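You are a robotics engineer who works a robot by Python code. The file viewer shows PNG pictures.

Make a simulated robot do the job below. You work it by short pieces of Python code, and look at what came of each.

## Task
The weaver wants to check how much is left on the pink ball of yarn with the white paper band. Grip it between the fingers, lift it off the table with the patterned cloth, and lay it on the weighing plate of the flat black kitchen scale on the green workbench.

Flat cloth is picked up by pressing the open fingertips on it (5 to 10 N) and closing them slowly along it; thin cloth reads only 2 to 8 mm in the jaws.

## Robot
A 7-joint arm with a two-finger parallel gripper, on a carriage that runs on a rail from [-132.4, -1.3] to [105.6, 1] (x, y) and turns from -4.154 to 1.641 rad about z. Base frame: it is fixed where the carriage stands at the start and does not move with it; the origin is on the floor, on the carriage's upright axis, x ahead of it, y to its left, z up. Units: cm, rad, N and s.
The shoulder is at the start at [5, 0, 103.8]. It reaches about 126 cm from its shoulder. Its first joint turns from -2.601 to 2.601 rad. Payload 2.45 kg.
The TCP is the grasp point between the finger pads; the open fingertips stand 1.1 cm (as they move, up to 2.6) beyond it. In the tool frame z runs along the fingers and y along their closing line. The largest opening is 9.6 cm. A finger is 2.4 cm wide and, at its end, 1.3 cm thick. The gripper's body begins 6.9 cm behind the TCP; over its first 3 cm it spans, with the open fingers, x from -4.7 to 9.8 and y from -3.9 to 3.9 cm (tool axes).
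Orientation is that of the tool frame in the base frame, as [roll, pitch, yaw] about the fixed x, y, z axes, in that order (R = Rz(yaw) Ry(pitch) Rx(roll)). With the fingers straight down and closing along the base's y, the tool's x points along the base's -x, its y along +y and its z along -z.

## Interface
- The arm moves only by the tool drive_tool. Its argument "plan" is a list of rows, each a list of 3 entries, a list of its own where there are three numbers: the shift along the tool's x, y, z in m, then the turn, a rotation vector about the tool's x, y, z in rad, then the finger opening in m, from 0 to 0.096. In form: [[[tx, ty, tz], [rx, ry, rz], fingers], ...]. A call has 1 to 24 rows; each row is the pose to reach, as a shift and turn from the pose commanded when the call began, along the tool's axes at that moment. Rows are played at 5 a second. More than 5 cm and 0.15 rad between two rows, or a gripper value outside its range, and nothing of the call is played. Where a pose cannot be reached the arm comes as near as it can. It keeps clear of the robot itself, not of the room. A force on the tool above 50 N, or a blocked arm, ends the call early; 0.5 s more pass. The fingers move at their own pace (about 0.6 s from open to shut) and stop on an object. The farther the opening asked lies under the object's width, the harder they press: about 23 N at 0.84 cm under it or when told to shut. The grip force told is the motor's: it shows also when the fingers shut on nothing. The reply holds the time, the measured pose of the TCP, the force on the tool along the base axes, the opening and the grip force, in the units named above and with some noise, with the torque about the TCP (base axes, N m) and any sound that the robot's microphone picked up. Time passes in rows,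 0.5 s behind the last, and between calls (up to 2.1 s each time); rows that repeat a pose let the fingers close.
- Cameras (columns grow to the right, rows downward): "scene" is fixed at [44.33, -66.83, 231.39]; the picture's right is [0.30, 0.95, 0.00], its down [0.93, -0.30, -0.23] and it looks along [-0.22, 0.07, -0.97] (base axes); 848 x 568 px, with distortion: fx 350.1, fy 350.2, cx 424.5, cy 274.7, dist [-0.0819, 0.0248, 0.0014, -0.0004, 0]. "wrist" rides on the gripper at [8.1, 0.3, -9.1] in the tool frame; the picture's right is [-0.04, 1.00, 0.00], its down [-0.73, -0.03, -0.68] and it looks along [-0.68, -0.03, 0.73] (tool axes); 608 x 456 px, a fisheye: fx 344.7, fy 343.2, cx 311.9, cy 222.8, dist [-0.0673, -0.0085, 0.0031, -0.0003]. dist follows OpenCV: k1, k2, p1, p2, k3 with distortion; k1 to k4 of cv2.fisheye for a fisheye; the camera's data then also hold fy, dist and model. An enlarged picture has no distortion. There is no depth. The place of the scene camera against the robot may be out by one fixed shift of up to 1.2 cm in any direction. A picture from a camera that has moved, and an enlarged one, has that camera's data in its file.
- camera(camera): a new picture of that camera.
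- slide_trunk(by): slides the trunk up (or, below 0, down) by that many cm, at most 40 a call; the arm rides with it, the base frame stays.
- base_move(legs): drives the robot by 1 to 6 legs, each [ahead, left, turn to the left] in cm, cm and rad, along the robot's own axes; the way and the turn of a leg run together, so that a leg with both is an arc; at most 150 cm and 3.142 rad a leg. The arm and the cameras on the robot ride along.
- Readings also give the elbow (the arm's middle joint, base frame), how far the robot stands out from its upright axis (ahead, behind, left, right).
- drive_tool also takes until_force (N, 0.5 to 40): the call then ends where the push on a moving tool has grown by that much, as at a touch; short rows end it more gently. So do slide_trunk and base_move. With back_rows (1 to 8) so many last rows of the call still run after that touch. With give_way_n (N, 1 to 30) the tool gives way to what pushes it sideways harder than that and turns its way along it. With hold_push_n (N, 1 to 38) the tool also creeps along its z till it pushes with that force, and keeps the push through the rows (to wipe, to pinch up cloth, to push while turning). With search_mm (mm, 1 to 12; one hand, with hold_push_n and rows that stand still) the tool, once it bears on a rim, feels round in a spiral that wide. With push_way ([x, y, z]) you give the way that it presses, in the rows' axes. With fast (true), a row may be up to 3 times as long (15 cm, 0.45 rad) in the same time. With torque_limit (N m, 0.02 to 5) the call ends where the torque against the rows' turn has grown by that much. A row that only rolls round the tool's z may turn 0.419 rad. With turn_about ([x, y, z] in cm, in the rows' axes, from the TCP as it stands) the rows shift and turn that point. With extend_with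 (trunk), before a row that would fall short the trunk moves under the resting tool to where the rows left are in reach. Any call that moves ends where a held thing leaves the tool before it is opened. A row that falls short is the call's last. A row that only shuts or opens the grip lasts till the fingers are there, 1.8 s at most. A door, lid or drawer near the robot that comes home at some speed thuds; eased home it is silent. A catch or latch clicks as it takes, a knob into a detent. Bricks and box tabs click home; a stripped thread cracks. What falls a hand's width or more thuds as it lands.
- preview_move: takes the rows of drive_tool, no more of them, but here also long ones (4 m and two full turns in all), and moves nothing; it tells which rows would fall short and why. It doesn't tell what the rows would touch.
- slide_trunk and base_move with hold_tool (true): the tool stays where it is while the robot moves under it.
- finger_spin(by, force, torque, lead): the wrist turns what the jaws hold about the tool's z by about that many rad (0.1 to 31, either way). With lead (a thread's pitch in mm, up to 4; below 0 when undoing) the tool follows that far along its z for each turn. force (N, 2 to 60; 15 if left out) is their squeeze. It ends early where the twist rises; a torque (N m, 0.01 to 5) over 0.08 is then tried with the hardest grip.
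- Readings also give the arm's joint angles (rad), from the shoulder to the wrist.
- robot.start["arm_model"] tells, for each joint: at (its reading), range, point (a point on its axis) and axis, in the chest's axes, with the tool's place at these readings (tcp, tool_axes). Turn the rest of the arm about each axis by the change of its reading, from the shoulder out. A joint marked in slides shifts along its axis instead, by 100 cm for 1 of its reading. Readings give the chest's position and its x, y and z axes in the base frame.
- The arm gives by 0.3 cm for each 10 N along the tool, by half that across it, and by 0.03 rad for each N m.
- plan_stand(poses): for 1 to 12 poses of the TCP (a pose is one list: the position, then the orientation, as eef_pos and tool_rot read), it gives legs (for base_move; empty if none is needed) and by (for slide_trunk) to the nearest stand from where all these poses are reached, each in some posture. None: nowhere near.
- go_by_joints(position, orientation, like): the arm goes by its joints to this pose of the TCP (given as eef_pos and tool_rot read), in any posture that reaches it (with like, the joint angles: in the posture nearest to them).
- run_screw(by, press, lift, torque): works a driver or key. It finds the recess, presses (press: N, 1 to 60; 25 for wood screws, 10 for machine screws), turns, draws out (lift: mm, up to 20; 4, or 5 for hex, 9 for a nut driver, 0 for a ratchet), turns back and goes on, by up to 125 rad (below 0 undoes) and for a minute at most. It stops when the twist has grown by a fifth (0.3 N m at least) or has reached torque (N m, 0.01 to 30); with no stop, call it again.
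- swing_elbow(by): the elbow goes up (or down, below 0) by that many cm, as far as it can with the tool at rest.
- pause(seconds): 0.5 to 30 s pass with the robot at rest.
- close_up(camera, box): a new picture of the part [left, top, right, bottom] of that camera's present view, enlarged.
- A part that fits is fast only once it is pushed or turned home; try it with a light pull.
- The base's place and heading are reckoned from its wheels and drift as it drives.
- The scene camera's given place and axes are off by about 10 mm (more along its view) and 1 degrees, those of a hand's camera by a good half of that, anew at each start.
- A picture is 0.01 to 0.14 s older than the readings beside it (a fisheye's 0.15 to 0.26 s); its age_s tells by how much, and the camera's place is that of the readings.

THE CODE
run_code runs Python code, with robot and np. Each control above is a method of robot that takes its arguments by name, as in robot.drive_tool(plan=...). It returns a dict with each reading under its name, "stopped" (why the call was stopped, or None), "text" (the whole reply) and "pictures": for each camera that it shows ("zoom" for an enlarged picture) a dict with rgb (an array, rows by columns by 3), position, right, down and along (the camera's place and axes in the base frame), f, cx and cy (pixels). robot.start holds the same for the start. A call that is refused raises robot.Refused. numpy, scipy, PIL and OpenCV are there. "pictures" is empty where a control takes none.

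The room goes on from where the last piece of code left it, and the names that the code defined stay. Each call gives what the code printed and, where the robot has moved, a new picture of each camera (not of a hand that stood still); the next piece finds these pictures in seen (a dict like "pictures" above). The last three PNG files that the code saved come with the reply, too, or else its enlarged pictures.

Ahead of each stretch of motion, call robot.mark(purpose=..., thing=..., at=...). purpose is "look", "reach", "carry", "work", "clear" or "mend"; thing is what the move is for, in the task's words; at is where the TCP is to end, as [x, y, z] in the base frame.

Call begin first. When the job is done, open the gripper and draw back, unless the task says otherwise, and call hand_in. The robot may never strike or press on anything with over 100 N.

Request:
begin()

```text
The code runs in /workdir/runs/start0.
t: 0.0
eef_pos: [11.87, -64.88, 109.22]
tool_rot: [-3.14, 0.0, 3.141]
contact_force: [-0.4, 0.3, -0.7]
moment: [0.01, -0.01, 0.0]
finger_gap: 9.61
gripper_force: 0.2
joint angles: [1.466, 1.962, 0.122, 0.122, 0.0, -1.962, -1.466]
elbow: [11.08, -55.63, 127.07]
trunk travel left (down, up): [-54.3, 16.7]
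robot x, y, heading: [-0.03, 0.01, -0.003]
stands out: [126.7, 153.5, 22.0, 71.9]
chest position: [0.03, 0.06, 103.9]
chest axes: [[1.0, 0.0, 0.0], [0.0, 1.0, 0.0], [0.0, 0.0, 1.0]]
at 0 s; pictures: scene, wrist
```

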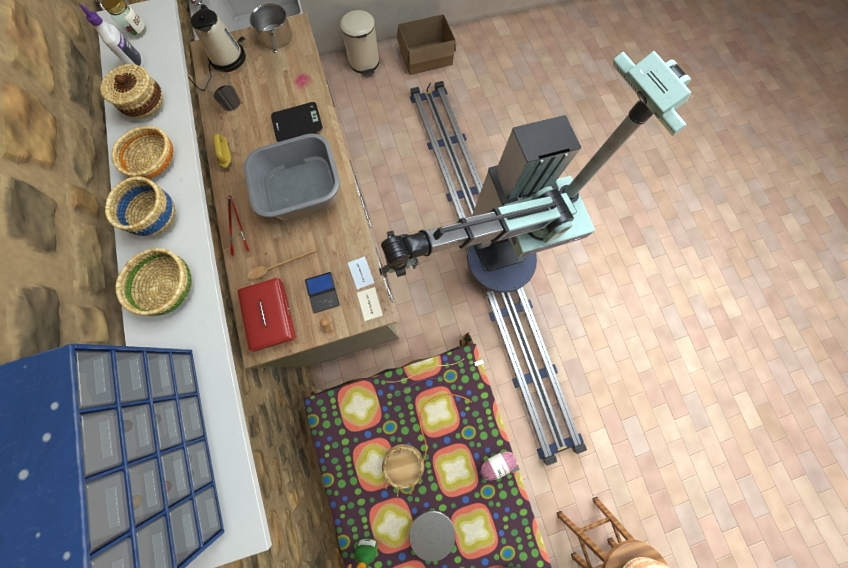

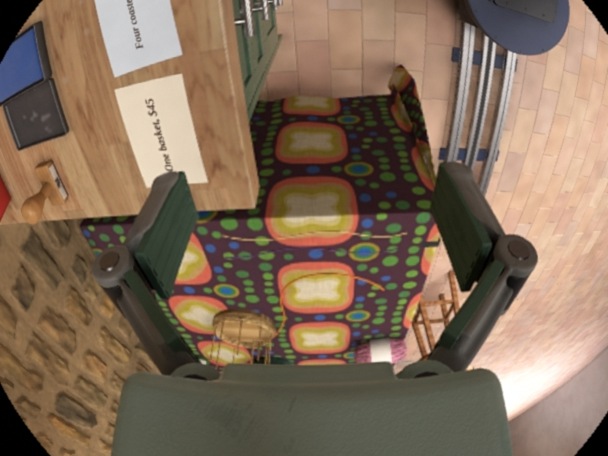

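```python
s=robot.start
for k,v in s.items():
    if k not in('pictures',): print(k,v)
for k,p in s['pictures'].items():
    print(k,{a:b for a,b in p.items() if a!='rgb'})
z1=robot.close_up(camera='scene',box=[455,425,545,505])
z2=robot.close_up(camera='scene',box=[240,80,360,170])
z3=robot.close_up(camera='wrist',box=[330,305,440,385])
for z in (z1,z2,z3):
    p=z['pictures']['zoom'];print({a:b for a,b in p.items() if a!='rgb'},p['rgb'].shape)
```

```text
stopped None
text t: 0.0
eef_pos: [11.87, -64.88, 109.22]
tool_rot: [-3.14, 0.0, 3.141]
contact_force: [-0.4, 0.3, -0.7]
moment: [0.01, -0.01, 0.0]
finger_gap: 9.61
gripper_force: 0.2
joint angles: [1.466, 1.962, 0.122, 0.122, 0.0, -1.962, -1.466]
elbow: [11.08, -55.63, 127.07]
trunk travel left (down, up): [-54.3, 16.7]
robot x, y, heading: [-0.03, 0.01, -0.003]
stands out: [126.7, 153.5, 22.0, 71.9]
chest position: [0.03, 0.06, 103.9]
chest axes: [[1.0, 0.0, 0.0], [0.0, 1.0, 0.0], [0.0, 0.0, 1.0]]
t 0.0
eef_pos [11.87, -64.88, 109.22]
tool_rot [-3.14, 0.0, 3.141]
contact_force [-0.4, 0.3, -0.7]
moment [0.01, -0.01, 0.0]
finger_gap 9.61
gripper_force 0.2
joint angles [1.466, 1.962, 0.122, 0.122, 0.0, -1.962, -1.466]
elbow [11.08, -55.63, 127.07]
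trunk travel left (down, up) [-54.3, 16.7]
robot x, y, heading [-0.03, 0.01, -0.003]
stands out [126.7, 153.5, 22.0, 71.9]
chest position [0.03, 0.06, 103.9]
chest axes [[1.0, 0.0, 0.0], [0.0, 1.0, 0.0], [0.0, 0.0, 1.0]]
arm_model {'at': [1.46608, 1.96245, 0.12305, 0.12305, 0.0, -1.96245, -1.46608], 'range': [[-2.56563, 2.56563], [0.66323, 2.40855], [0.0, 0.29671], [0.0, 0.29671], [-2.86234, 2.86234], [-2.00713, 2.00713], [-3.00197, 3.00197]], 'point': [[5.0, 0.0, -13.0], [5.0, 0.0, 0.0], [9.48, -42.56, 17.68], [10.86, -55.71, 23.14], [10.86, -55.71, 23.14], [11.82, -64.9, 26.95], [11.82, -64.9, 20.45]], 'axis': [[0.0, 0.0, -1.0], [-0.9945, -0.1046, 0.0], [0.0966, -0.9192, 0.3818], [0.0966, -0.9192, 0.3818], [0.0966, -0.9192, 0.3818], [-0.9945, -0.1045, 0.0], [0.0, 0.0, -1.0]], 'slides': [False, False, True, True, False, False, False], 'tcp': [11.82, -64.9, 5.29], 'tool_axes': [[-1.0, 0.0, 0.0], [0.0, 1.0, 0.0], [0.0, 0.0, -1.0]]}
scene {'position': array([ 44.33, -66.83, 231.39]), 'right': array([0.3038, 0.9527, 0.    ]), 'down': array([ 0.9262, -0.2954, -0.2342]), 'along': array([-0.2231,  0.0712, -0.9722]), 'f': 350.1, 'cx': 424.5, 'cy': 274.7, 'fy': 350.2, 'dist': array([-0.0819,  0.0248,  0.0014, -0.0004,  0.    ]), 'model': 'radial', 'age_s': 0.033}
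wrist {'position': array([  3.79, -64.57, 118.04]), 'right': array([0.0399, 0.9992, 0.001 ]), 'down': array([ 0.7336, -0.03  ,  0.6789]), 'along': array([ 0.6784, -0.0263, -0.7342]), 'f': 344.7, 'cx': 311.9, 'cy': 222.8, 'fy': 343.2, 'dist': array([-0.0673, -0.0085,  0.0031, -0.0003]), 'model': 'fisheye', 'age_s': 0.184}
{'position': array([ 44.33, -66.83, 231.39]), 'right': array([0.3038, 0.9527, 0.    ]), 'down': array([ 0.9262, -0.2954, -0.2342]), 'along': array([-0.2231,  0.0712, -0.9722]), 'f': 2304.1, 'cx': -90.6, 'cy': -1002.1, 'age_s': 0.033} (572, 848, 3)
{'position': array([ 44.33, -66.83, 231.39]), 'right': array([0.3038, 0.9527, 0.    ]), 'down': array([ 0.9262, -0.2954, -0.2342]), 'along': array([-0.2231,  0.0712, -0.9722]), 'f': 2042.9, 'cx': 1176.6, 'cy': 1189.6, 'age_s': 0.033} (572, 848, 3)
{'position': array([  3.79, -64.57, 118.04]), 'right': array([0.0399, 0.9992, 0.001 ]), 'down': array([ 0.7336, -0.03  ,  0.6789]), 'along': array([ 0.6784, -0.0263, -0.7342]), 'f': 1576.9, 'cx': -84.7, 'cy': -329.9, 'age_s': 0.184} (608, 608, 3)
at 0 s; pictures: 002_zoom.png, 003_zoom.png, 004_zoom.png
```

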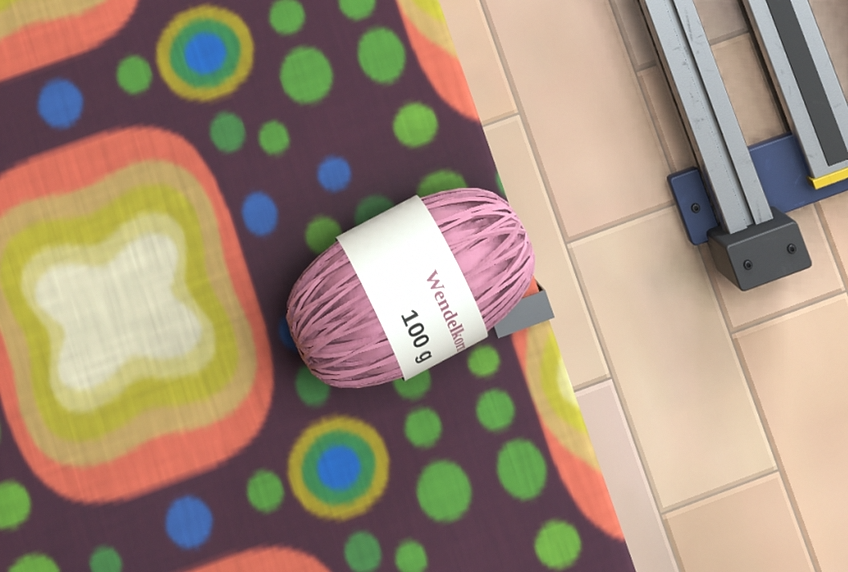

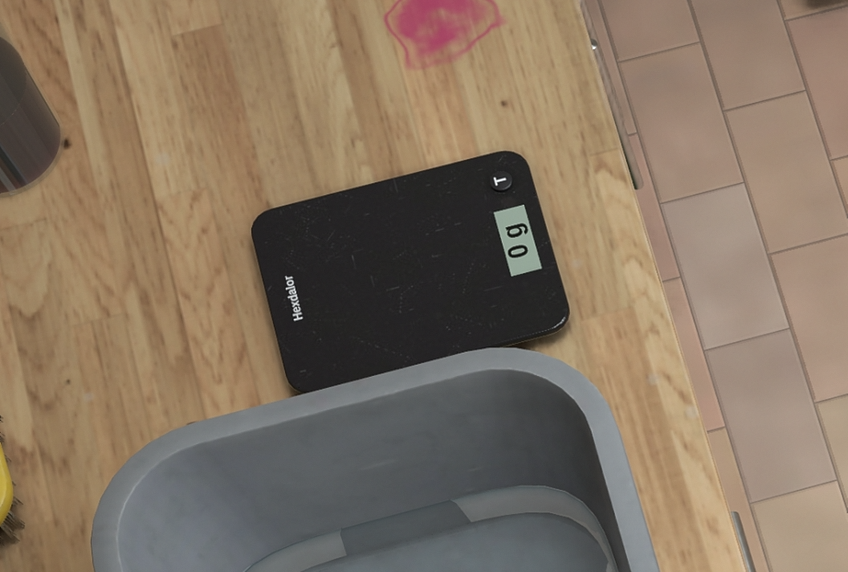

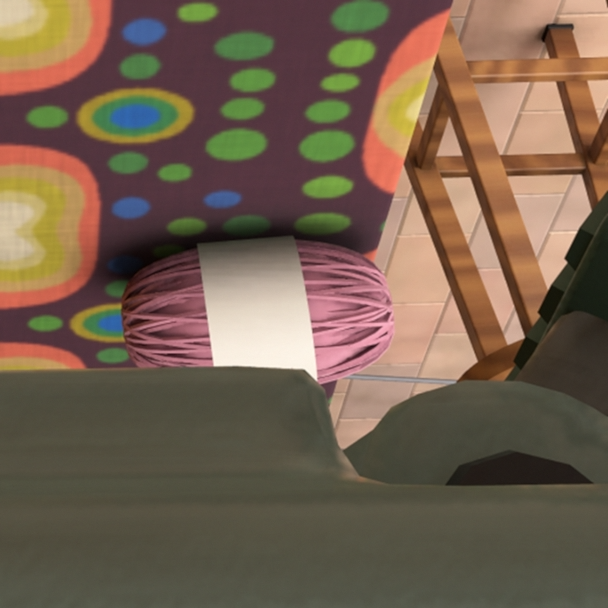

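```python
import cv2
from scipy.spatial.transform import Rotation as Rot
def ray(p,u,v):
    f=p['f'];fy=p.get('fy',f)
    K=np.array([[f,0,p['cx']],[0,fy,p['cy']],[0,0,1.]])
    pt=np.array([[[u,v]]],float)
    if 'dist' in p and p.get('model')=='fisheye':
        x,y=cv2.fisheye.undistortPoints(pt,K,np.array(p['dist'],float))[0,0]
    elif 'dist' in p:
        x,y=cv2.undistortPointsIter(pt,K,np.array(p['dist'],float),None,None,(3,100,1e-9))[0,0]
    else:
        x=(u-p['cx'])/f;y=(v-p['cy'])/fy
    d=x*np.array(p['right'])+y*np.array(p['down'])+np.array(p['along'])
    return np.array(p['position'],float),d/np.linalg.norm(d)
def tri(*rs):
    A=np.zeros((3,3));b=np.zeros(3)
    for o,d in rs:
        M=np.eye(3)-np.outer(d,d);A+=M;b+=M@o
    x=np.linalg.solve(A,b)
    return x.round(2),[round(float(np.linalg.norm(np.cross(x-o,d))),2) for o,d in rs]
def onz(p,u,v,z):
    o,d=ray(p,u,v);return (o+d*(z-o[2])/d[2]).round(2)
Z1,Z2,Z3=[z['pictures']['zoom'] for z in (z1,z2,z3)]
S0=s['pictures']['scene'];W0=s['pictures']['wrist']
for n,a,b in [('ring',(205,53),(135,116)),('blue1',(334,173),(222,199)),('blue2',(259,213),(130,207)),('green',(415,125),(327,187)),('yarnL',(293,335),(122,313)),('yarnR',(532,240),(395,312))]:
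    print(n,tri(ray(Z1,*a),ray(Z3,*b)))
z4=robot.close_up(camera='scene',box=[290,240,410,350]);Z4=z4['pictures']['zoom']
z5=robot.close_up(camera='wrist',box=[0,0,290,240]);Z5=z5['pictures']['zoom']
z6=robot.close_up(camera='scene',box=[180,0,440,250]);Z6=z6['pictures']['zoom']
```

```text
ring (array([ 79.67, -56.97,  71.93]), [1.28, 1.28])
blue1 (array([ 88.75, -51.49,  71.94]), [1.31, 1.31])
blue2 (array([ 89.56, -56.77,  71.86]), [1.34, 1.34])
green (array([ 87.61, -45.63,  71.97]), [1.3, 1.3])
yarnL (array([ 95.64, -57.27,  75.32]), [1.34, 1.34])
yarnR (array([ 94.74, -41.55,  76.01]), [1.34, 1.34])
at 0 s; pictures: 005_zoom.png, 006_zoom.png, 007_zoom.png
```

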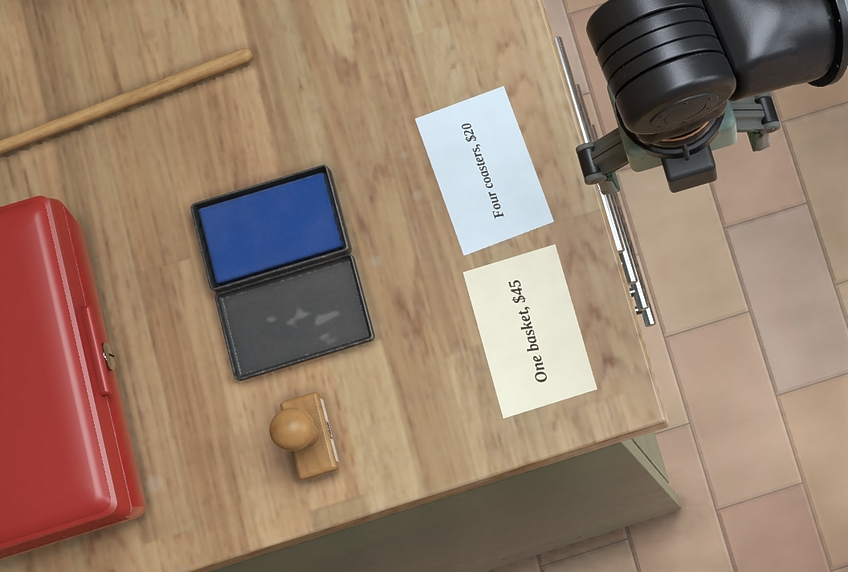

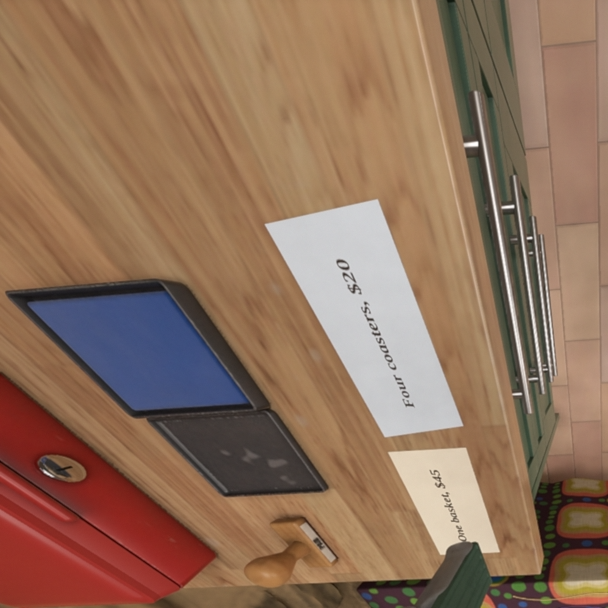

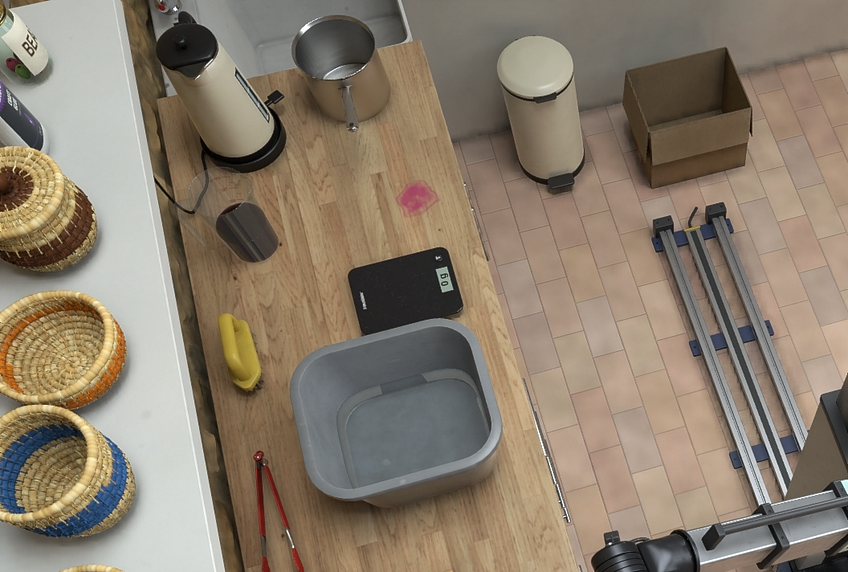

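```python
for n,a,b in [('c1',(416,119),(265,224)),('c2',(503,86),(377,199)),('c3',(553,222),(463,426)),('c4',(464,255),(385,437)),('d1',(464,271),(389,452)),('d2',(555,244),(466,448)),('d3',(597,389),(499,552)),('corner',(666,424),(541,574))]:
    print(n,tri(ray(Z4,*a),ray(Z5,*b)))
for z in (90,92,94):
  print(z,[onz(Z2,*a,z) for a in [(248,215),(521,145),(574,327),(292,398),(502,181),(518,240)]])
print('tub',[onz(Z6,*a,105) for a in [(290,365),(460,312),(505,455),(320,505)]])
print('yarn',[onz(Z1,*a,76) for a in [(293,337),(532,240),(378,216),(448,357)]])
print('rail',[onz(S0,*a,3) for a in [(428,90),(562,452)]])
z7=robot.close_up(camera='scene',box=[340,30,700,330]);
z8=robot.close_up(camera='scene',box=[290,320,600,568]);
print(robot.plan_stand(poses=[[95,-49.5,76,-3.14,0,1.57+0.0],[95,-49.5,100,-3.14,0,1.57]]))
print(robot.plan_stand(poses=[[95,-49.5,76,-3.14,0,-1.57+0.0],[95,-49.5,100,-3.14,0,-1.57]]))
print(robot.plan_stand(poses=[[-70,-89,97,-3.14,0,1.57+0.0],[-70,-89,120,-3.14,0,1.57]]))
```

```text
c1 (array([ -2.81, -85.71,  88.53]), [0.48, 0.48])
c2 (array([ -3.68, -78.17,  87.61]), [0.48, 0.48])
c3 (array([  9.23, -76.74,  89.56]), [0.75, 0.75])
c4 (array([  9.76, -84.42,  89.46]), [0.75, 0.75])
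d1 (array([ 11.06, -84.71,  89.57]), [0.78, 0.78])
d2 (array([ 11.06, -77.03,  89.79]), [0.77, 0.77])
d3 (array([ 23.2 , -76.92,  90.14]), [0.79, 0.79])
corner (array([ 27.33, -72.41,  89.84]), [0.89, 0.89])
90 [array([ -87.63, -103.13,   90.  ]), array([-87.4 , -80.68,  90.  ]), array([-69.62, -80.61,  90.  ]), array([ -70.13, -103.22,   90.  ]), array([-84.54, -82.93,  90.  ]), array([-78.76, -82.98,  90.  ])]
92 [array([ -85.76, -102.62,   92.  ]), array([-85.53, -80.48,  92.  ]), array([-68.  , -80.41,  92.  ]), array([ -68.51, -102.71,   92.  ]), array([-82.71, -82.71,  92.  ]), array([-77.01, -82.75,  92.  ])]
94 [array([ -83.89, -102.1 ,   94.  ]), array([-83.67, -80.29,  94.  ]), array([-66.39, -80.22,  94.  ]), array([ -66.89, -102.19,   94.  ]), array([-80.89, -82.48,  94.  ]), array([-75.27, -82.53,  94.  ])]
tub [array([ -56.12, -113.84,  105.  ]), array([-57.55, -80.1 , 105.  ]), array([-25.44, -79.33, 105.  ]), array([ -26.07, -113.94,  105.  ])]
yarn [array([ 95.61, -58.68,  76.  ]), array([ 95.01, -42.87,  76.  ]), array([ 90.88, -51.41,  76.  ]), array([ 99.5 , -50.08,  76.  ])]
rail [array([-150.26,   -1.82,    3.  ]), array([124.2 ,  -3.57,   3.  ])]
{'stopped': None, 'text': 'legs: [[28.99, 0.28, 0.0]]\nby: 0.0', 'legs': [[28.99, 0.28, 0.0]], 'by': 0.0, 'pictures': {}}
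{'stopped': None, 'text': 'legs: [[28.99, 0.28, 0.0]]\nby: 0.0', 'legs': [[28.99, 0.28, 0.0]], 'by': 0.0, 'pictures': {}}
{'stopped': None, 'text': 'legs: [[-66.77, -0.64, 0.0]]\nby: 10.0', 'legs': [[-66.77, -0.64, 0.0]], 'by': 10.0, 'pictures': {}}
at 0 s; pictures: scene, wrist, 008_zoom.png, 009_zoom.png
```

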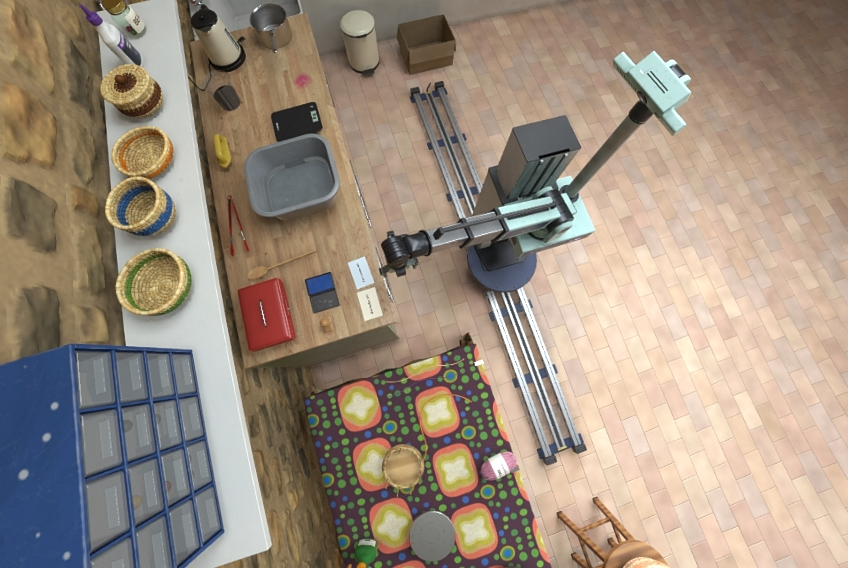

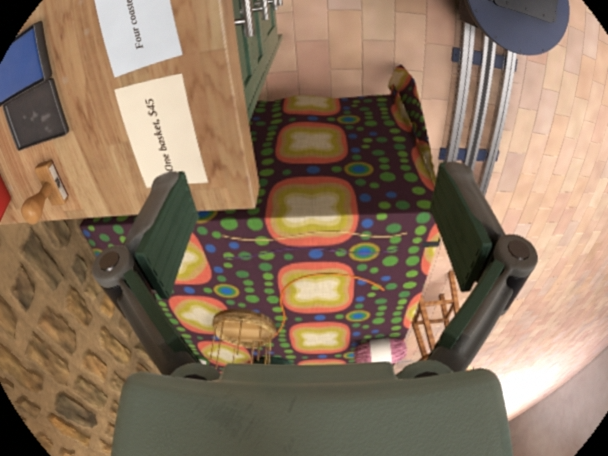

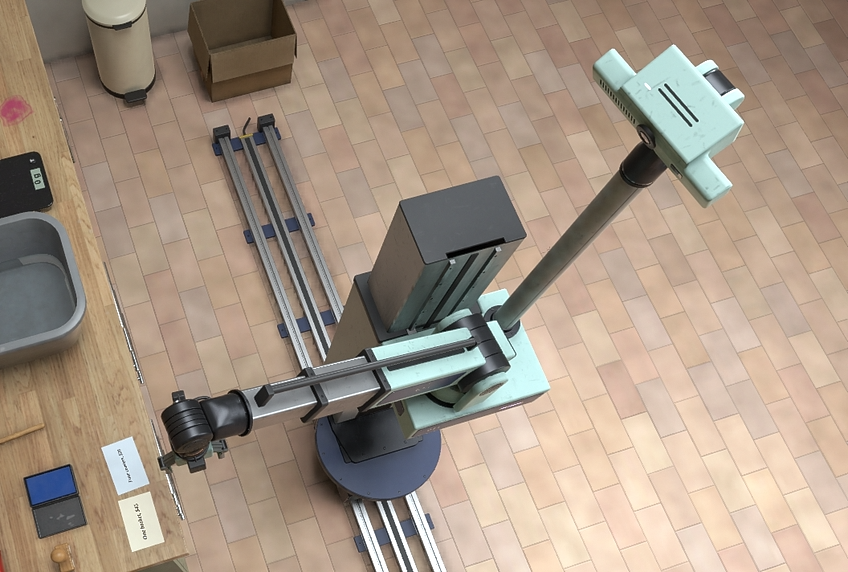

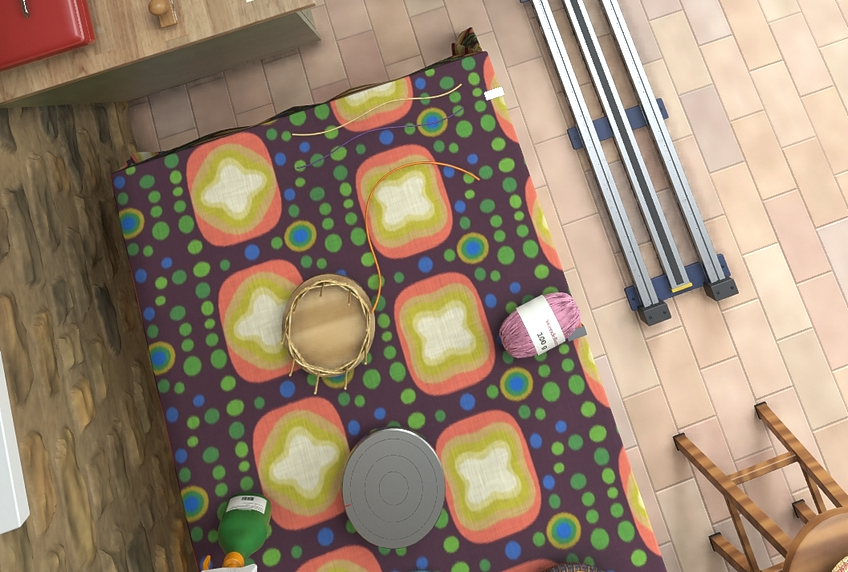

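```python
robot.mark(purpose='reach',thing='pink ball of yarn with the white paper band',at=[95,-50,76])
r=robot.base_move(legs=[[58,0.6,0]])
print(r['text'])
```

```text
t: 3.5
eef_pos: [70.11, -64.33, 109.18]
tool_rot: [3.141, 0.0, 3.137]
contact_force: [0.3, 0.8, -0.1]
moment: [0.01, 0.03, 0.01]
finger_gap: 9.61
gripper_force: 0.2
joint angles: [1.466, 1.962, 0.122, 0.122, 0.0, -1.962, -1.466]
elbow: [69.29, -55.34, 127.03]
trunk travel left (down, up): [-54.3, 16.7]
robot x, y, heading: [58.57, 0.75, -0.009]
stands out: [68.2, 212.1, 22.0, 71.9]
chest position: [58.57, 0.52, 103.88]
chest axes: [[1.0, -0.0047, -0.0001], [0.0047, 1.0, 0.0], [0.0001, 0.0, 1.0]]
at 4 s; pictures: scene, wrist
```

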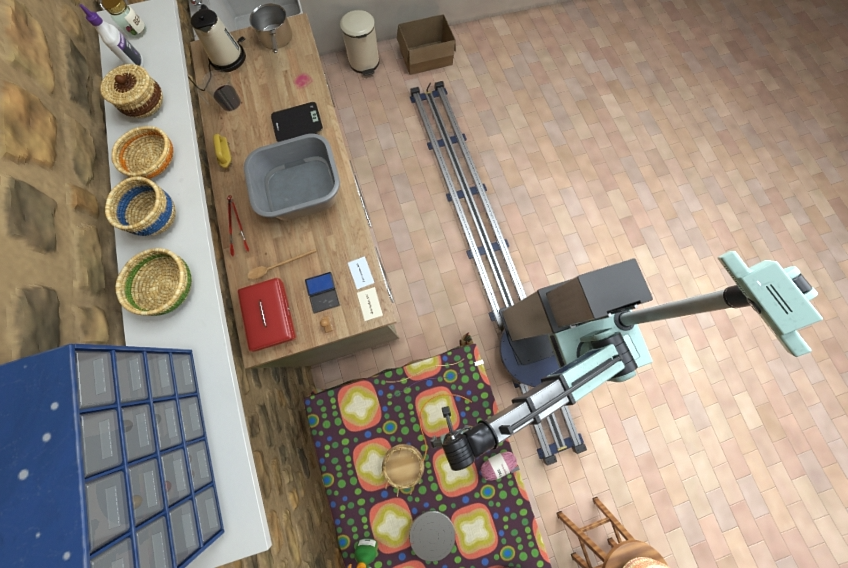

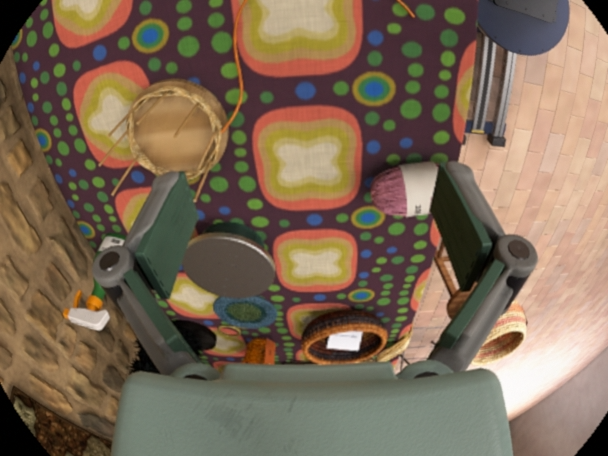

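```python
W1=seen['wrist'];S1=seen['scene']
z=robot.close_up(camera='wrist',box=[300,60,480,240]);Z9=z['pictures']['zoom']
print({a:b for a,b in Z9.items() if a!='rgb'})
```

```text
{'position': array([ 61.98, -64.04, 118.1 ]), 'right': array([0.046 , 0.9989, 0.0021]), 'down': array([ 0.7337, -0.0353,  0.6786]), 'along': array([ 0.6779, -0.0296, -0.7345]), 'f': 936.6, 'cx': 36.0, 'cy': 555.5, 'age_s': 0.189}
at 4 s; pictures: 016_zoom.png
```

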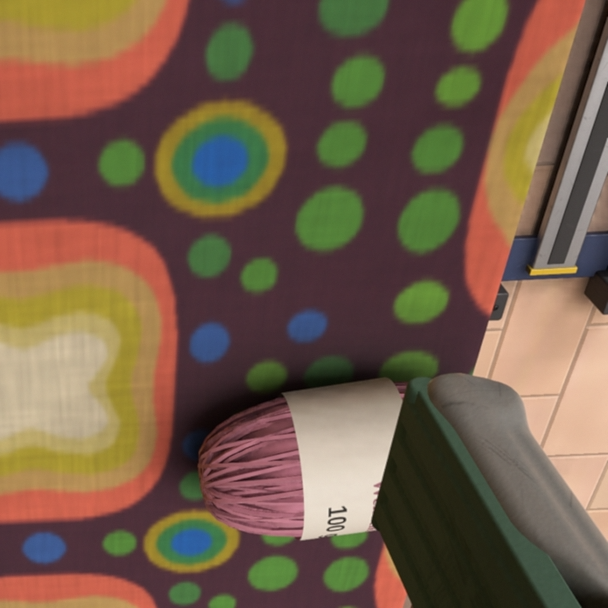

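```python
pts=[('ring',(205,53),(135,116),(221,160)),('blue1',(334,173),(222,199),(307,326)),('blue2',(259,213),(130,207),(209,342)),('green',(415,125),(327,187),(421,302))]
for n,a,b,c in pts:
    print(n,tri(ray(Z9,*c),ray(Z3,*b)),tri(ray(Z9,*c),ray(Z1,*a)),onz(Z9,*c,73),onz(Z1,*a,73))
print('ring2',tri(ray(Z9,191,541),ray(Z1,339,467)))
print('yarnL',tri(ray(Z9,200,470),ray(Z3,122,313)),tri(ray(Z9,200,470),ray(Z1,297,350)))
print('band',[onz(Z9,*a,77) for a in [(284,393),(390,378),(302,540),(372,531)]])
o,d1=ray(Z9,284,393);o,d2=ray(Z9,302,540)
ang=np.arccos(d1@d2);dm=(d1+d2)/np.linalg.norm(d1+d2);L=(77-o[2])/dm[2];print('diam',2*L*np.sin(ang/2),o+L*dm)
print([onz(Z1,*a,77) for a in [(336,237),(418,195),(405,380),(488,336)]])
def Rof(rpy): return Rot.from_euler('xyz',rpy)
def rows_from(cur,poses,gaps):
    p0=np.array(cur['eef_pos']);R0=Rof(cur['tool_rot'])
    out=[]
    for (p,R),g in zip(poses,gaps):
        out.append([(R0.inv().apply(np.array(p)-p0)/100).tolist(),(R0.inv()*R).as_rotvec().tolist(),float(g)])
    return out
def down(yaw): return Rof([np.pi,0,yaw])
def chk(rows):
    P=np.array([[0,0,0]]+[x[0] for x in rows]);Q=Rot.from_rotvec([[0,0,0]]+[x[1] for x in rows])
    return np.linalg.norm(np.diff(P,axis=0),axis=1).max(),(Q[:-1].inv()*Q[1:]).magnitude().max()
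```

```text
ring (array([ 78.88, -55.81,  72.37]), [0.04, 0.04]) (array([ 77.74, -57.66,  77.62]), [1.17, 1.17]) [ 78.65 -55.97  73.  ] [ 79.55 -58.3   73.  ]
blue1 (array([ 88.02, -50.34,  72.28]), [0.05, 0.05]) (array([ 87.39, -52.07,  74.74]), [1.21, 1.21]) [ 87.6  -50.61  73.  ] [ 88.62 -52.89  73.  ]
blue2 (array([ 88.76, -55.57,  72.26]), [0.06, 0.06]) (array([ 88.76, -56.99,  73.21]), [1.3, 1.3]) [ 88.32 -55.77  73.  ] [ 89.35 -58.16  73.  ]
green (array([ 86.85, -44.51,  72.32]), [0.03, 0.03]) (array([ 85.98, -46.63,  75.58]), [1.13, 1.13]) [ 86.48 -44.84  73.  ] [ 87.56 -47.04  73.  ]
ring2 (array([104.37, -56.88,  71.69]), [1.38, 1.38])
yarnL (array([ 95.07, -56.04,  75.56]), [0.06, 0.06]) (array([ 96.47, -57.24,  74.34]), [1.44, 1.44])
band [array([ 89.14, -52.41,  77.  ]), array([ 88.49, -47.14,  77.  ]), array([ 99.42, -49.99,  77.  ]), array([ 98.91, -46.01,  77.  ])]
diam 8.105088786489045 [ 93.96000483 -51.2760229   77.        ]
[array([ 90.9 , -54.36,  77.  ]), array([ 90.22, -48.76,  77.  ]), array([ 99.53, -53.1 ,  77.  ]), array([ 98.81, -47.48,  77.  ])]
at 4 s; pictures: none, as the robot has not moved
```

```python
def ease(n):
    t=np.arange(1,n+1)/n
    return t*t*(3-2*t)
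def path(cur,ctrl,Rend,n,gap):
    P=[np.array(cur['eef_pos'],float)]+[np.array(c,float) for c in ctrl]
    R0=Rof(cur['tool_rot']);rv=(R0.inv()*Rend).as_rotvec()
    poses=[]
    for u in ease(n):
        Q=P
        while len(Q)>1: Q=[a*(1-u)+b*u for a,b in zip(Q[:-1],Q[1:])]
        poses.append((Q[0],R0*Rot.from_rotvec(rv*u)))
    return rows_from(cur,poses,[gap]*n)
rows=path(r,[[92,-50,102],[94.3,-48.6,86.5]],down(1.705),17,0.096)
print(chk(rows))
pv=robot.preview_move(plan=rows);print(pv['text'])
```

```text
(np.float64(0.03490678951417414), np.float64(0.12620721426870307))
every row is in reach
at 4 s; pictures: scene, wrist
```

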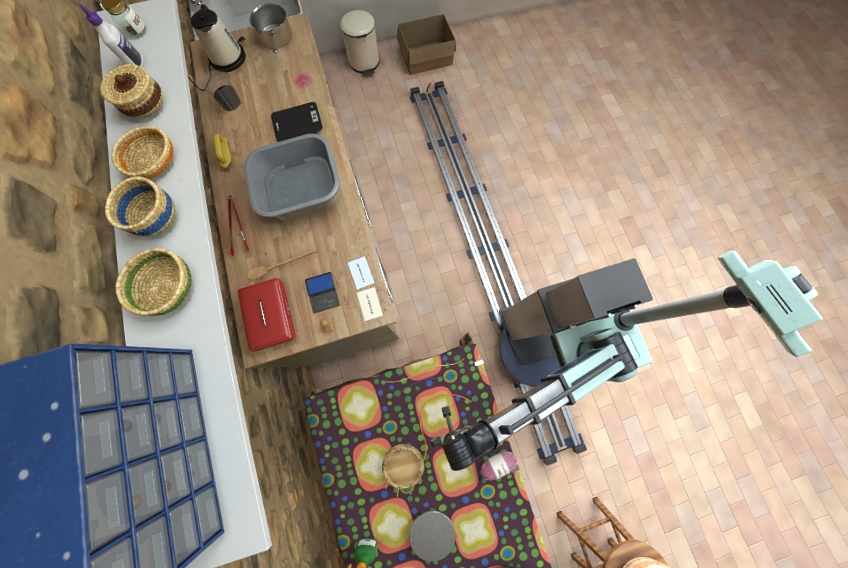

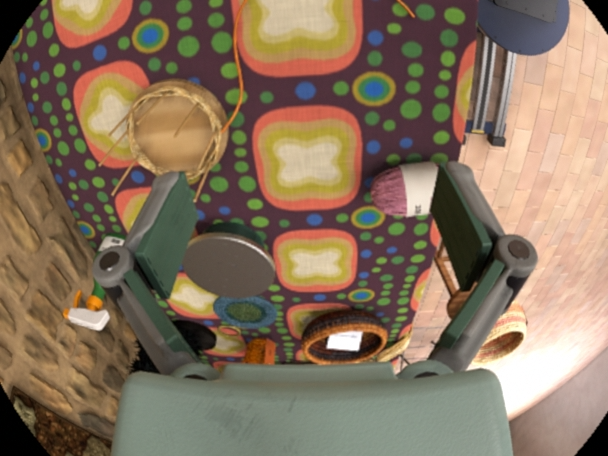

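```python
robot.mark(purpose='reach',thing='pink ball of yarn with the white paper band',at=[94.3,-48.6,86.5])
r=robot.drive_tool(plan=rows);print(r['text'])
```

```text
t: 7.3
eef_pos: [94.37, -48.54, 86.47]
tool_rot: [-3.135, 0.001, 1.71]
contact_force: [-1.3, -0.1, 0.6]
moment: [0.07, -0.01, 0.02]
finger_gap: 9.61
gripper_force: 0.0
joint angles: [1.005, 1.644, 0.061, 0.061, -0.005, -1.646, 0.422]
elbow: [89.22, -39.76, 107.49]
joints allow a turn about the tool's z of: [2.443, -3.316]
trunk travel left (down, up): [-54.3, 16.7]
robot x, y, heading: [58.61, 0.75, -0.009]
stands out: [68.2, 212.2, 22.0, 54.1]
chest position: [58.61, 0.52, 103.88]
chest axes: [[1.0, -0.0047, 0.0], [0.0047, 1.0, 0.0], [0.0, 0.0, 1.0]]
at 7 s; pictures: scene, wrist
```

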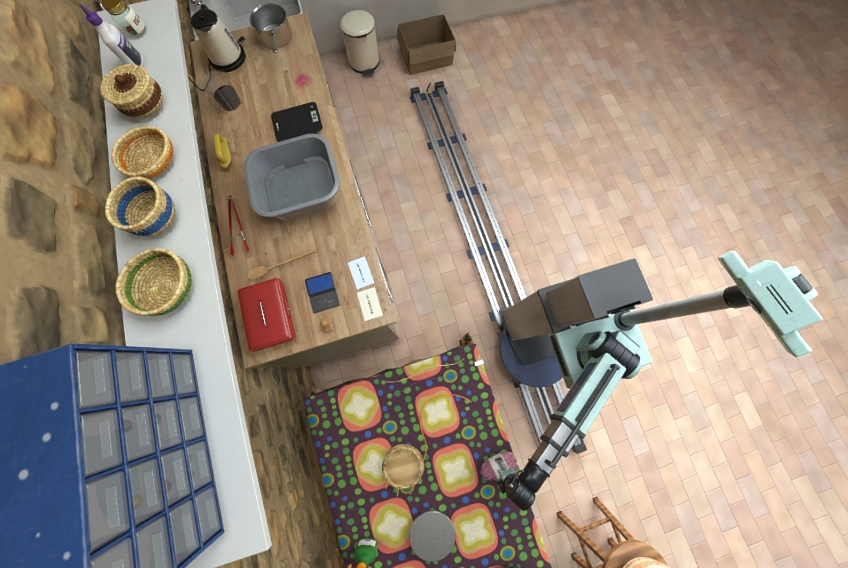

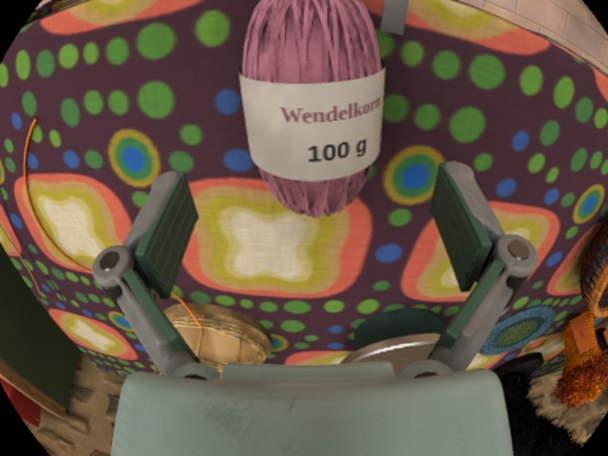

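```python
W2=seen['wrist']
z=robot.close_up(camera='wrist',box=[200,0,430,230]);Z10=z['pictures']['zoom']
print({a:b for a,b in Z10.items() if a!='rgb'})
print('ring',tri(ray(W2,133,158),ray(Z9,221,160)),'ring2',tri(ray(W2,414,174),ray(Z9,191,541)))
for zz in (76,76.5,77):
    print(zz,[onz(W2,*a,zz) for a in [(239,73),(385,67),(252,162),(379,155),(317,216)]])
# fingertips
print([onz(W2,*a,85.4) for a in [(184,172),(198,214),(441,165),(431,207)]])
```

```text
{'position': array([ 93.62, -40.47,  95.31]), 'right': array([ 0.9951,  0.0991, -0.0049]), 'down': array([ 0.0761, -0.7311,  0.6781]), 'along': array([ 0.0635, -0.6751, -0.735 ]), 'f': 696.8, 'cx': 294.5, 'cy': 592.6, 'age_s': 0.194}
ring (array([ 79.07, -55.79,  71.89]), [0.02, 0.02]) ring2 (array([103.8 , -55.55,  71.82]), [0.07, 0.07])
76 [array([ 89.86, -46.74,  76.  ]), array([ 98.28, -45.49,  76.  ]), array([ 90.74, -53.08,  76.  ]), array([ 99.1 , -51.65,  76.  ]), array([ 95.6 , -57.47,  76.  ])]
76.5 [array([ 89.96, -46.57,  76.5 ]), array([ 98.16, -45.36,  76.5 ]), array([ 90.82, -52.76,  76.5 ]), array([ 98.95, -51.36,  76.5 ]), array([ 95.55, -57.03,  76.5 ])]
77 [array([ 90.06, -46.41,  77.  ]), array([ 98.04, -45.23,  77.  ]), array([ 90.89, -52.43,  77.  ]), array([ 98.81, -51.07,  77.  ]), array([ 95.5 , -56.59,  77.  ])]
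[array([ 89.57, -47.53,  85.4 ]), array([ 89.89, -49.57,  85.4 ]), array([ 98.81, -46.27,  85.4 ]), array([ 99.05, -48.24,  85.4 ])]
at 7 s; pictures: 021_zoom.png
```

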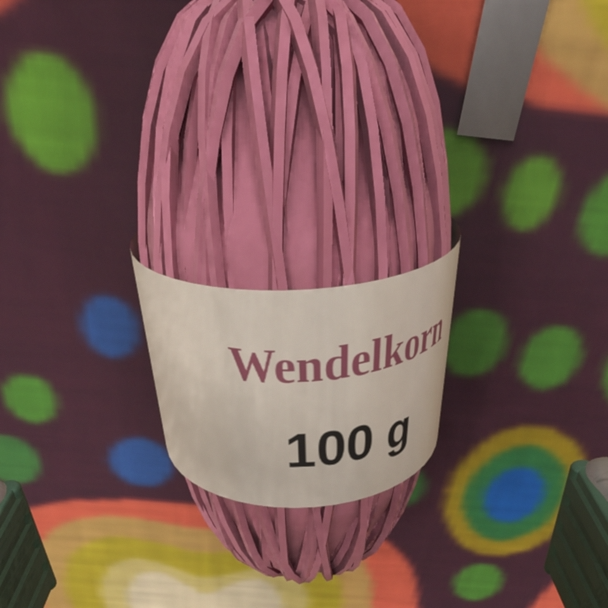

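```python
robot.mark(purpose='reach',thing='pink ball of yarn with the white paper band',at=[94.45,-48.9,75.6])
rows=path(r,[[94.45,-48.9,75.6]],down(1.708),8,0.096)
print(chk(rows))
r=robot.drive_tool(plan=rows);print(r['text'])
if r['stopped'] is None and np.linalg.norm(r['contact_force'])<3:
    r=robot.drive_tool(plan=[[[0,0,0],[0,0,0],0.074]]*2);print(r['text'])
```

```text
(np.float64(0.019968122487603355), np.float64(0.0012779216703739178))
t: 9.2
eef_pos: [94.48, -48.94, 75.52]
tool_rot: [3.138, 0.003, 1.701]
contact_force: [-1.1, -0.5, 0.7]
moment: [0.03, 0.01, 0.01]
finger_gap: 9.61
gripper_force: 0.2
joint angles: [1.009, 1.457, 0.063, 0.063, 0.002, -1.454, 0.428]
elbow: [89.13, -40.69, 98.51]
joints allow a turn about the tool's z of: [2.443, -3.316]
trunk travel left (down, up): [-54.3, 16.7]
robot x, y, heading: [58.61, 0.75, -0.009]
stands out: [68.2, 212.2, 22.0, 54.4]
chest position: [58.6, 0.52, 103.88]
chest axes: [[1.0, -0.0047, 0.0], [0.0047, 1.0, 0.0], [0.0, 0.0, 1.0]]
t: 10.2
eef_pos: [94.6, -48.87, 75.57]
tool_rot: [3.134, -0.006, 1.699]
contact_force: [0.0, 1.0, 2.6]
mean force: [-0.09, 0.07, 1.59]
moment: [0.04, 0.04, 0.02]
finger_gap: 7.49
gripper_force: 2.7
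joint angles: [1.011, 1.459, 0.065, 0.065, 0.009, -1.461, 0.424]
elbow: [89.07, -40.46, 98.42]
joints allow a turn about the tool's z of: [2.443, -3.316]
trunk travel left (down, up): [-54.3, 16.7]
robot x, y, heading: [58.61, 0.75, -0.009]
stands out: [68.2, 212.2, 22.0, 54.6]
chest position: [58.59, 0.53, 103.88]
chest axes: [[1.0, -0.0047, 0.0001], [0.0047, 1.0, -0.0001], [-0.0001, 0.0001, 1.0]]
at 10 s; pictures: scene, wrist
```

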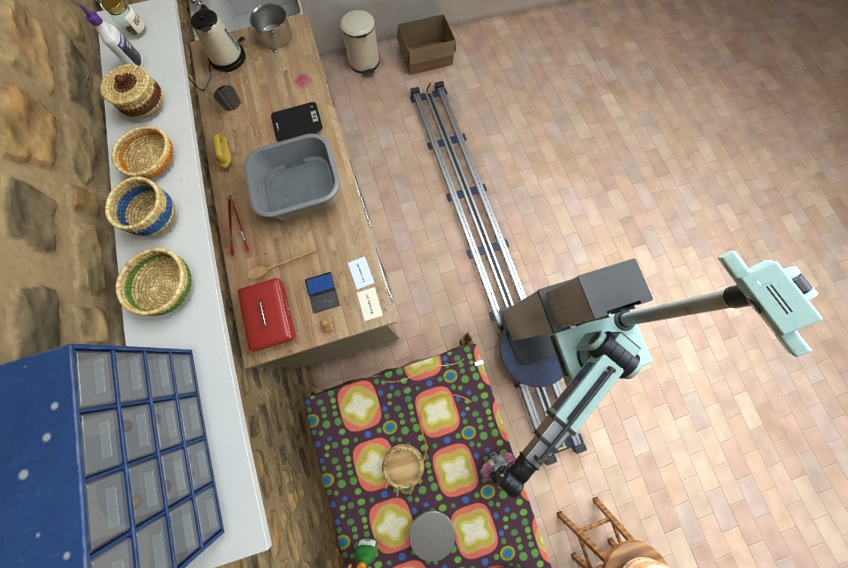

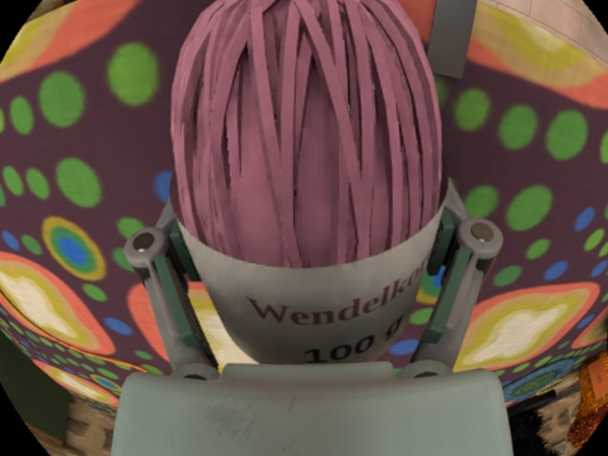

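```python
r=robot.drive_tool(plan=[[[0,0,0],[0,0,0],0.062]]);print(r['text'])
```

```text
t: 11.0
eef_pos: [94.47, -48.98, 75.81]
tool_rot: [3.137, 0.003, 1.7]
contact_force: [-0.4, 0.1, 8.8]
mean force: [-0.42, -0.29, 5.46]
moment: [-0.04, -0.02, -0.03]
finger_gap: 6.67
gripper_force: 6.9
joint angles: [1.011, 1.461, 0.063, 0.063, 0.003, -1.457, 0.426]
elbow: [88.98, -40.69, 98.6]
joints allow a turn about the tool's z of: [2.443, -3.316]
trunk travel left (down, up): [-54.3, 16.7]
robot x, y, heading: [58.61, 0.75, -0.009]
stands out: [68.2, 212.2, 22.0, 54.5]
chest position: [58.58, 0.55, 103.89]
chest axes: [[1.0, -0.0047, 0.0003], [0.0047, 1.0, -0.0004], [-0.0003, 0.0004, 1.0]]
at 11 s; pictures: scene, wrist
```

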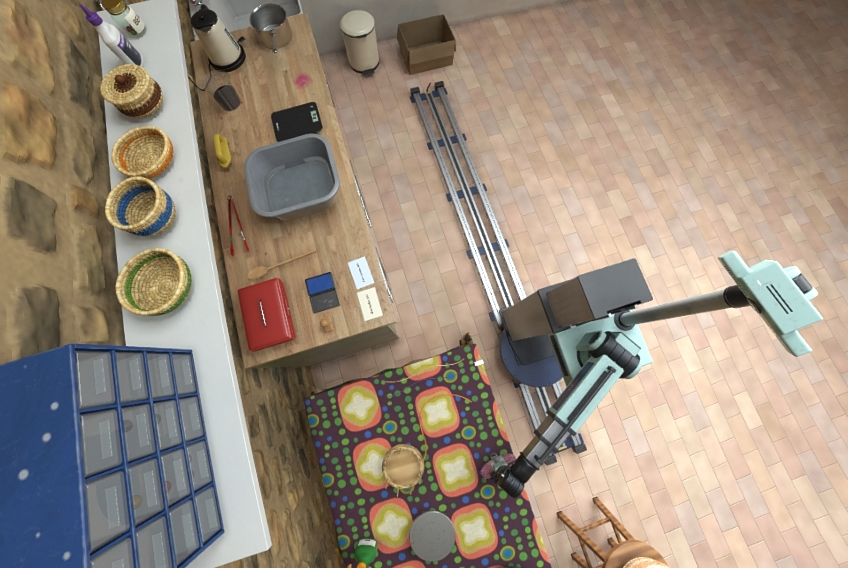

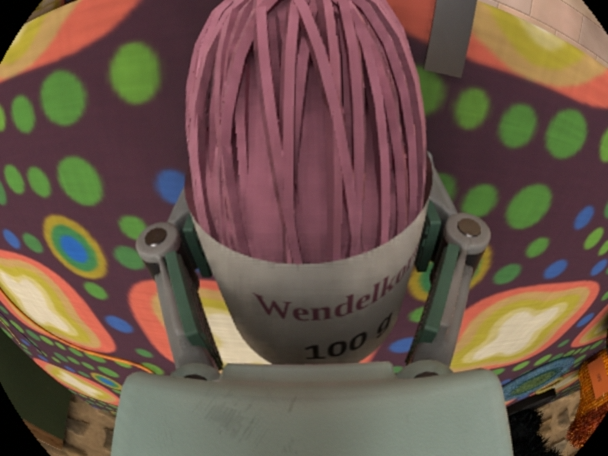

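```python
cur={'eef_pos':[94.48,-48.94,75.56],'tool_rot':[np.pi,0,1.703]}
rows=path(cur,[[94.5,-49,96],[82,-54,105],[57,-59,105.5]],down(np.pi/2),22,0.062)
print(chk(rows))
pv=robot.preview_move(plan=rows);print(pv['text'])
if 'every row' in pv['text'] and chk(rows)[0]<0.05:
    robot.mark(purpose='carry',thing='pink ball of yarn with the white paper band',at=[57,-59,105.5])
    r=robot.drive_tool(plan=rows);print(r['text'])
```

```text
(np.float64(0.03593769391435256), np.float64(0.008989055165335784))
every row is in reach
t: 15.8
eef_pos: [56.93, -58.99, 105.26]
tool_rot: [3.138, 0.001, 1.575]
contact_force: [-0.1, -0.1, -0.4]
moment: [-0.01, -0.01, -0.01]
finger_gap: 6.3
gripper_force: 3.0
joint angles: [1.681, 1.937, 0.091, 0.091, 0.003, -1.937, -0.117]
elbow: [57.9, -49.76, 123.57]
joints allow a turn about the tool's z of: [2.967, -2.793]
trunk travel left (down, up): [-54.3, 16.7]
robot x, y, heading: [58.61, 0.75, -0.009]
stands out: [68.2, 212.2, 22.0, 64.4]
chest position: [58.6, 0.51, 103.88]
chest axes: [[1.0, -0.0047, 0.0], [0.0047, 1.0, 0.0001], [0.0, -0.0001, 1.0]]
at 16 s; pictures: scene, wrist
```

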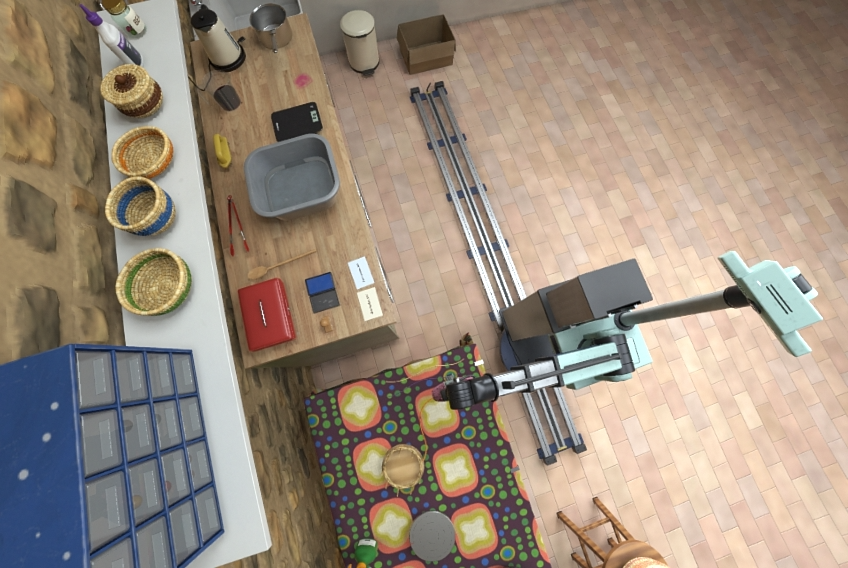

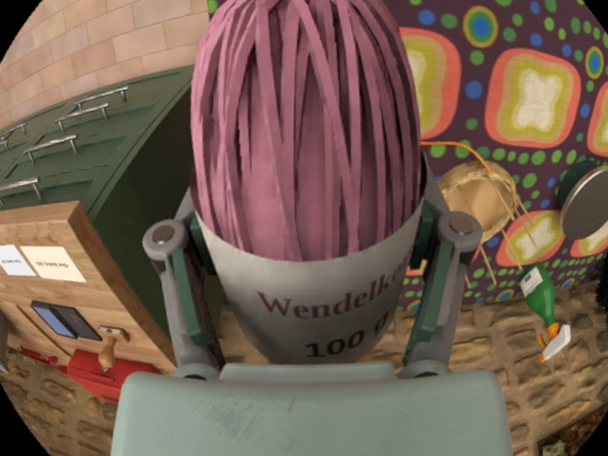

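```python
W3=seen['wrist']
robot.mark(purpose='carry',thing='pink ball of yarn with the white paper band',at=[-50,-60,105.3])
r=robot.drive_tool(plan=[[[0,0,0],[0,0,0],0.052]]);print(r['text'])
if r['stopped'] is None and r['gripper_force']>3:
    r=robot.base_move(legs=[[-106,-1.03,0]]);print(r['text'])
```

```text
t: 16.6
eef_pos: [56.93, -58.99, 105.22]
tool_rot: [3.138, 0.003, 1.575]
contact_force: [-0.1, 0.5, -1.3]
mean force: [-0.19, 0.01, -1.02]
moment: [-0.06, 0.02, -0.03]
finger_gap: 5.64
gripper_force: 6.8
joint angles: [1.681, 1.937, 0.091, 0.091, 0.003, -1.937, -0.117]
elbow: [57.62, -49.85, 123.2]
joints allow a turn about the tool's z of: [2.967, -2.793]
trunk travel left (down, up): [-54.3, 16.7]
robot x, y, heading: [58.61, 0.75, -0.009]
stands out: [68.2, 212.2, 22.0, 64.4]
chest position: [58.6, 0.51, 103.88]
chest axes: [[1.0, -0.0047, 0.0], [0.0047, 1.0, 0.0001], [0.0, -0.0001, 1.0]]
t: 22.1
eef_pos: [-49.22, -60.17, 105.33]
tool_rot: [3.139, 0.002, 1.559]
contact_force: [0.2, 0.6, 0.2]
moment: [0.03, 0.01, -0.01]
finger_gap: 5.48
gripper_force: 7.2
joint angles: [1.681, 1.939, 0.091, 0.091, 0.003, -1.937, -0.117]
elbow: [-48.06, -50.88, 123.37]
trunk travel left (down, up): [-54.3, 16.7]
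robot x, y, heading: [-46.15, -0.61, -0.016]
stands out: [173.3, 107.3, 22.0, 64.4]
chest position: [-46.53, -0.55, 103.89]
chest axes: [[0.9998, -0.0207, -0.0001], [0.0207, 0.9998, 0.0002], [0.0001, -0.0002, 1.0]]
at 22 s; pictures: scene, wrist
```

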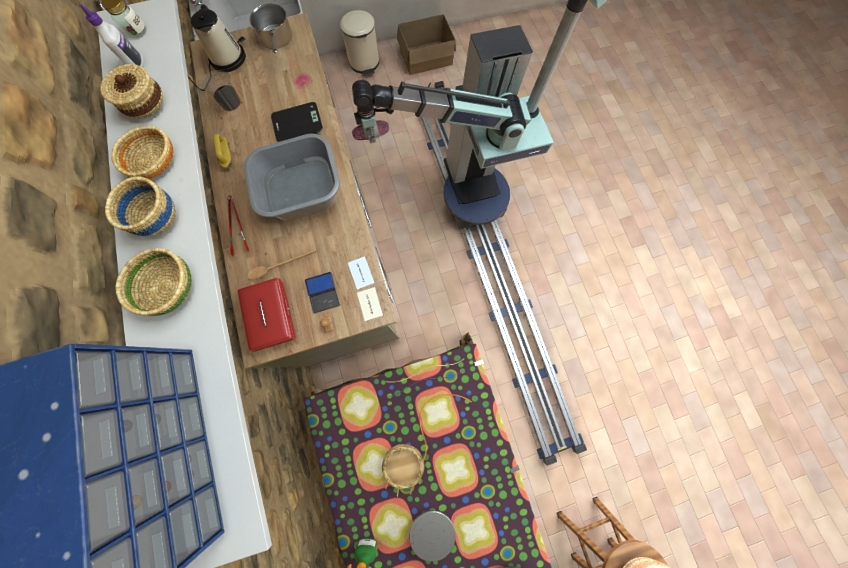

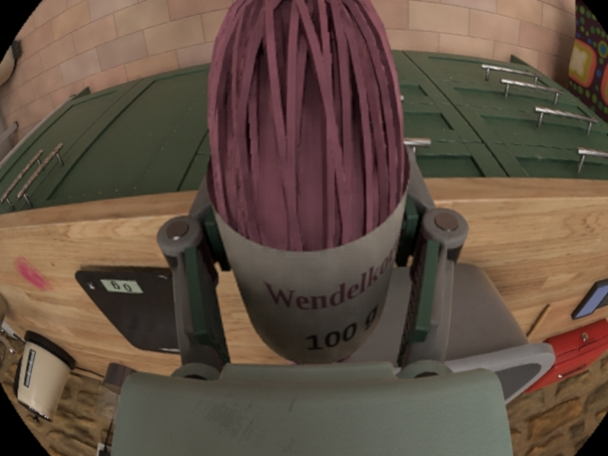

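```python
W4=seen['wrist'];S4=seen['scene']
z=robot.close_up(camera='wrist',box=[50,235,200,385]);Z11=z['pictures']['zoom']
z=robot.close_up(camera='scene',box=[250,70,410,190]);Z12=z['pictures']['zoom']
for zz in (90,91,92,93):
    print(zz,[onz(W4,*a,zz) for a in [(72,270),(137,349),(121,286),(91,286)]])
```

```text
90 [array([-85.39, -81.95,  90.  ]), array([ -85.55, -106.15,   90.  ]), array([-77.06, -85.01,  90.  ]), array([-83.58, -85.57,  90.  ])]
91 [array([-83.88, -80.71,  91.  ]), array([ -84.03, -103.91,   91.  ]), array([-75.89, -83.64,  91.  ]), array([-82.14, -84.18,  91.  ])]
92 [array([-82.36, -79.47,  92.  ]), array([ -82.5 , -101.67,   92.  ]), array([-74.72, -82.28,  92.  ]), array([-80.7 , -82.79,  92.  ])]
93 [array([-80.84, -78.23,  93.  ]), array([-80.98, -99.43,  93.  ]), array([-73.55, -80.91,  93.  ]), array([-79.26, -81.4 ,  93.  ])]
at 22 s; pictures: 033_zoom.png, 034_zoom.png
```

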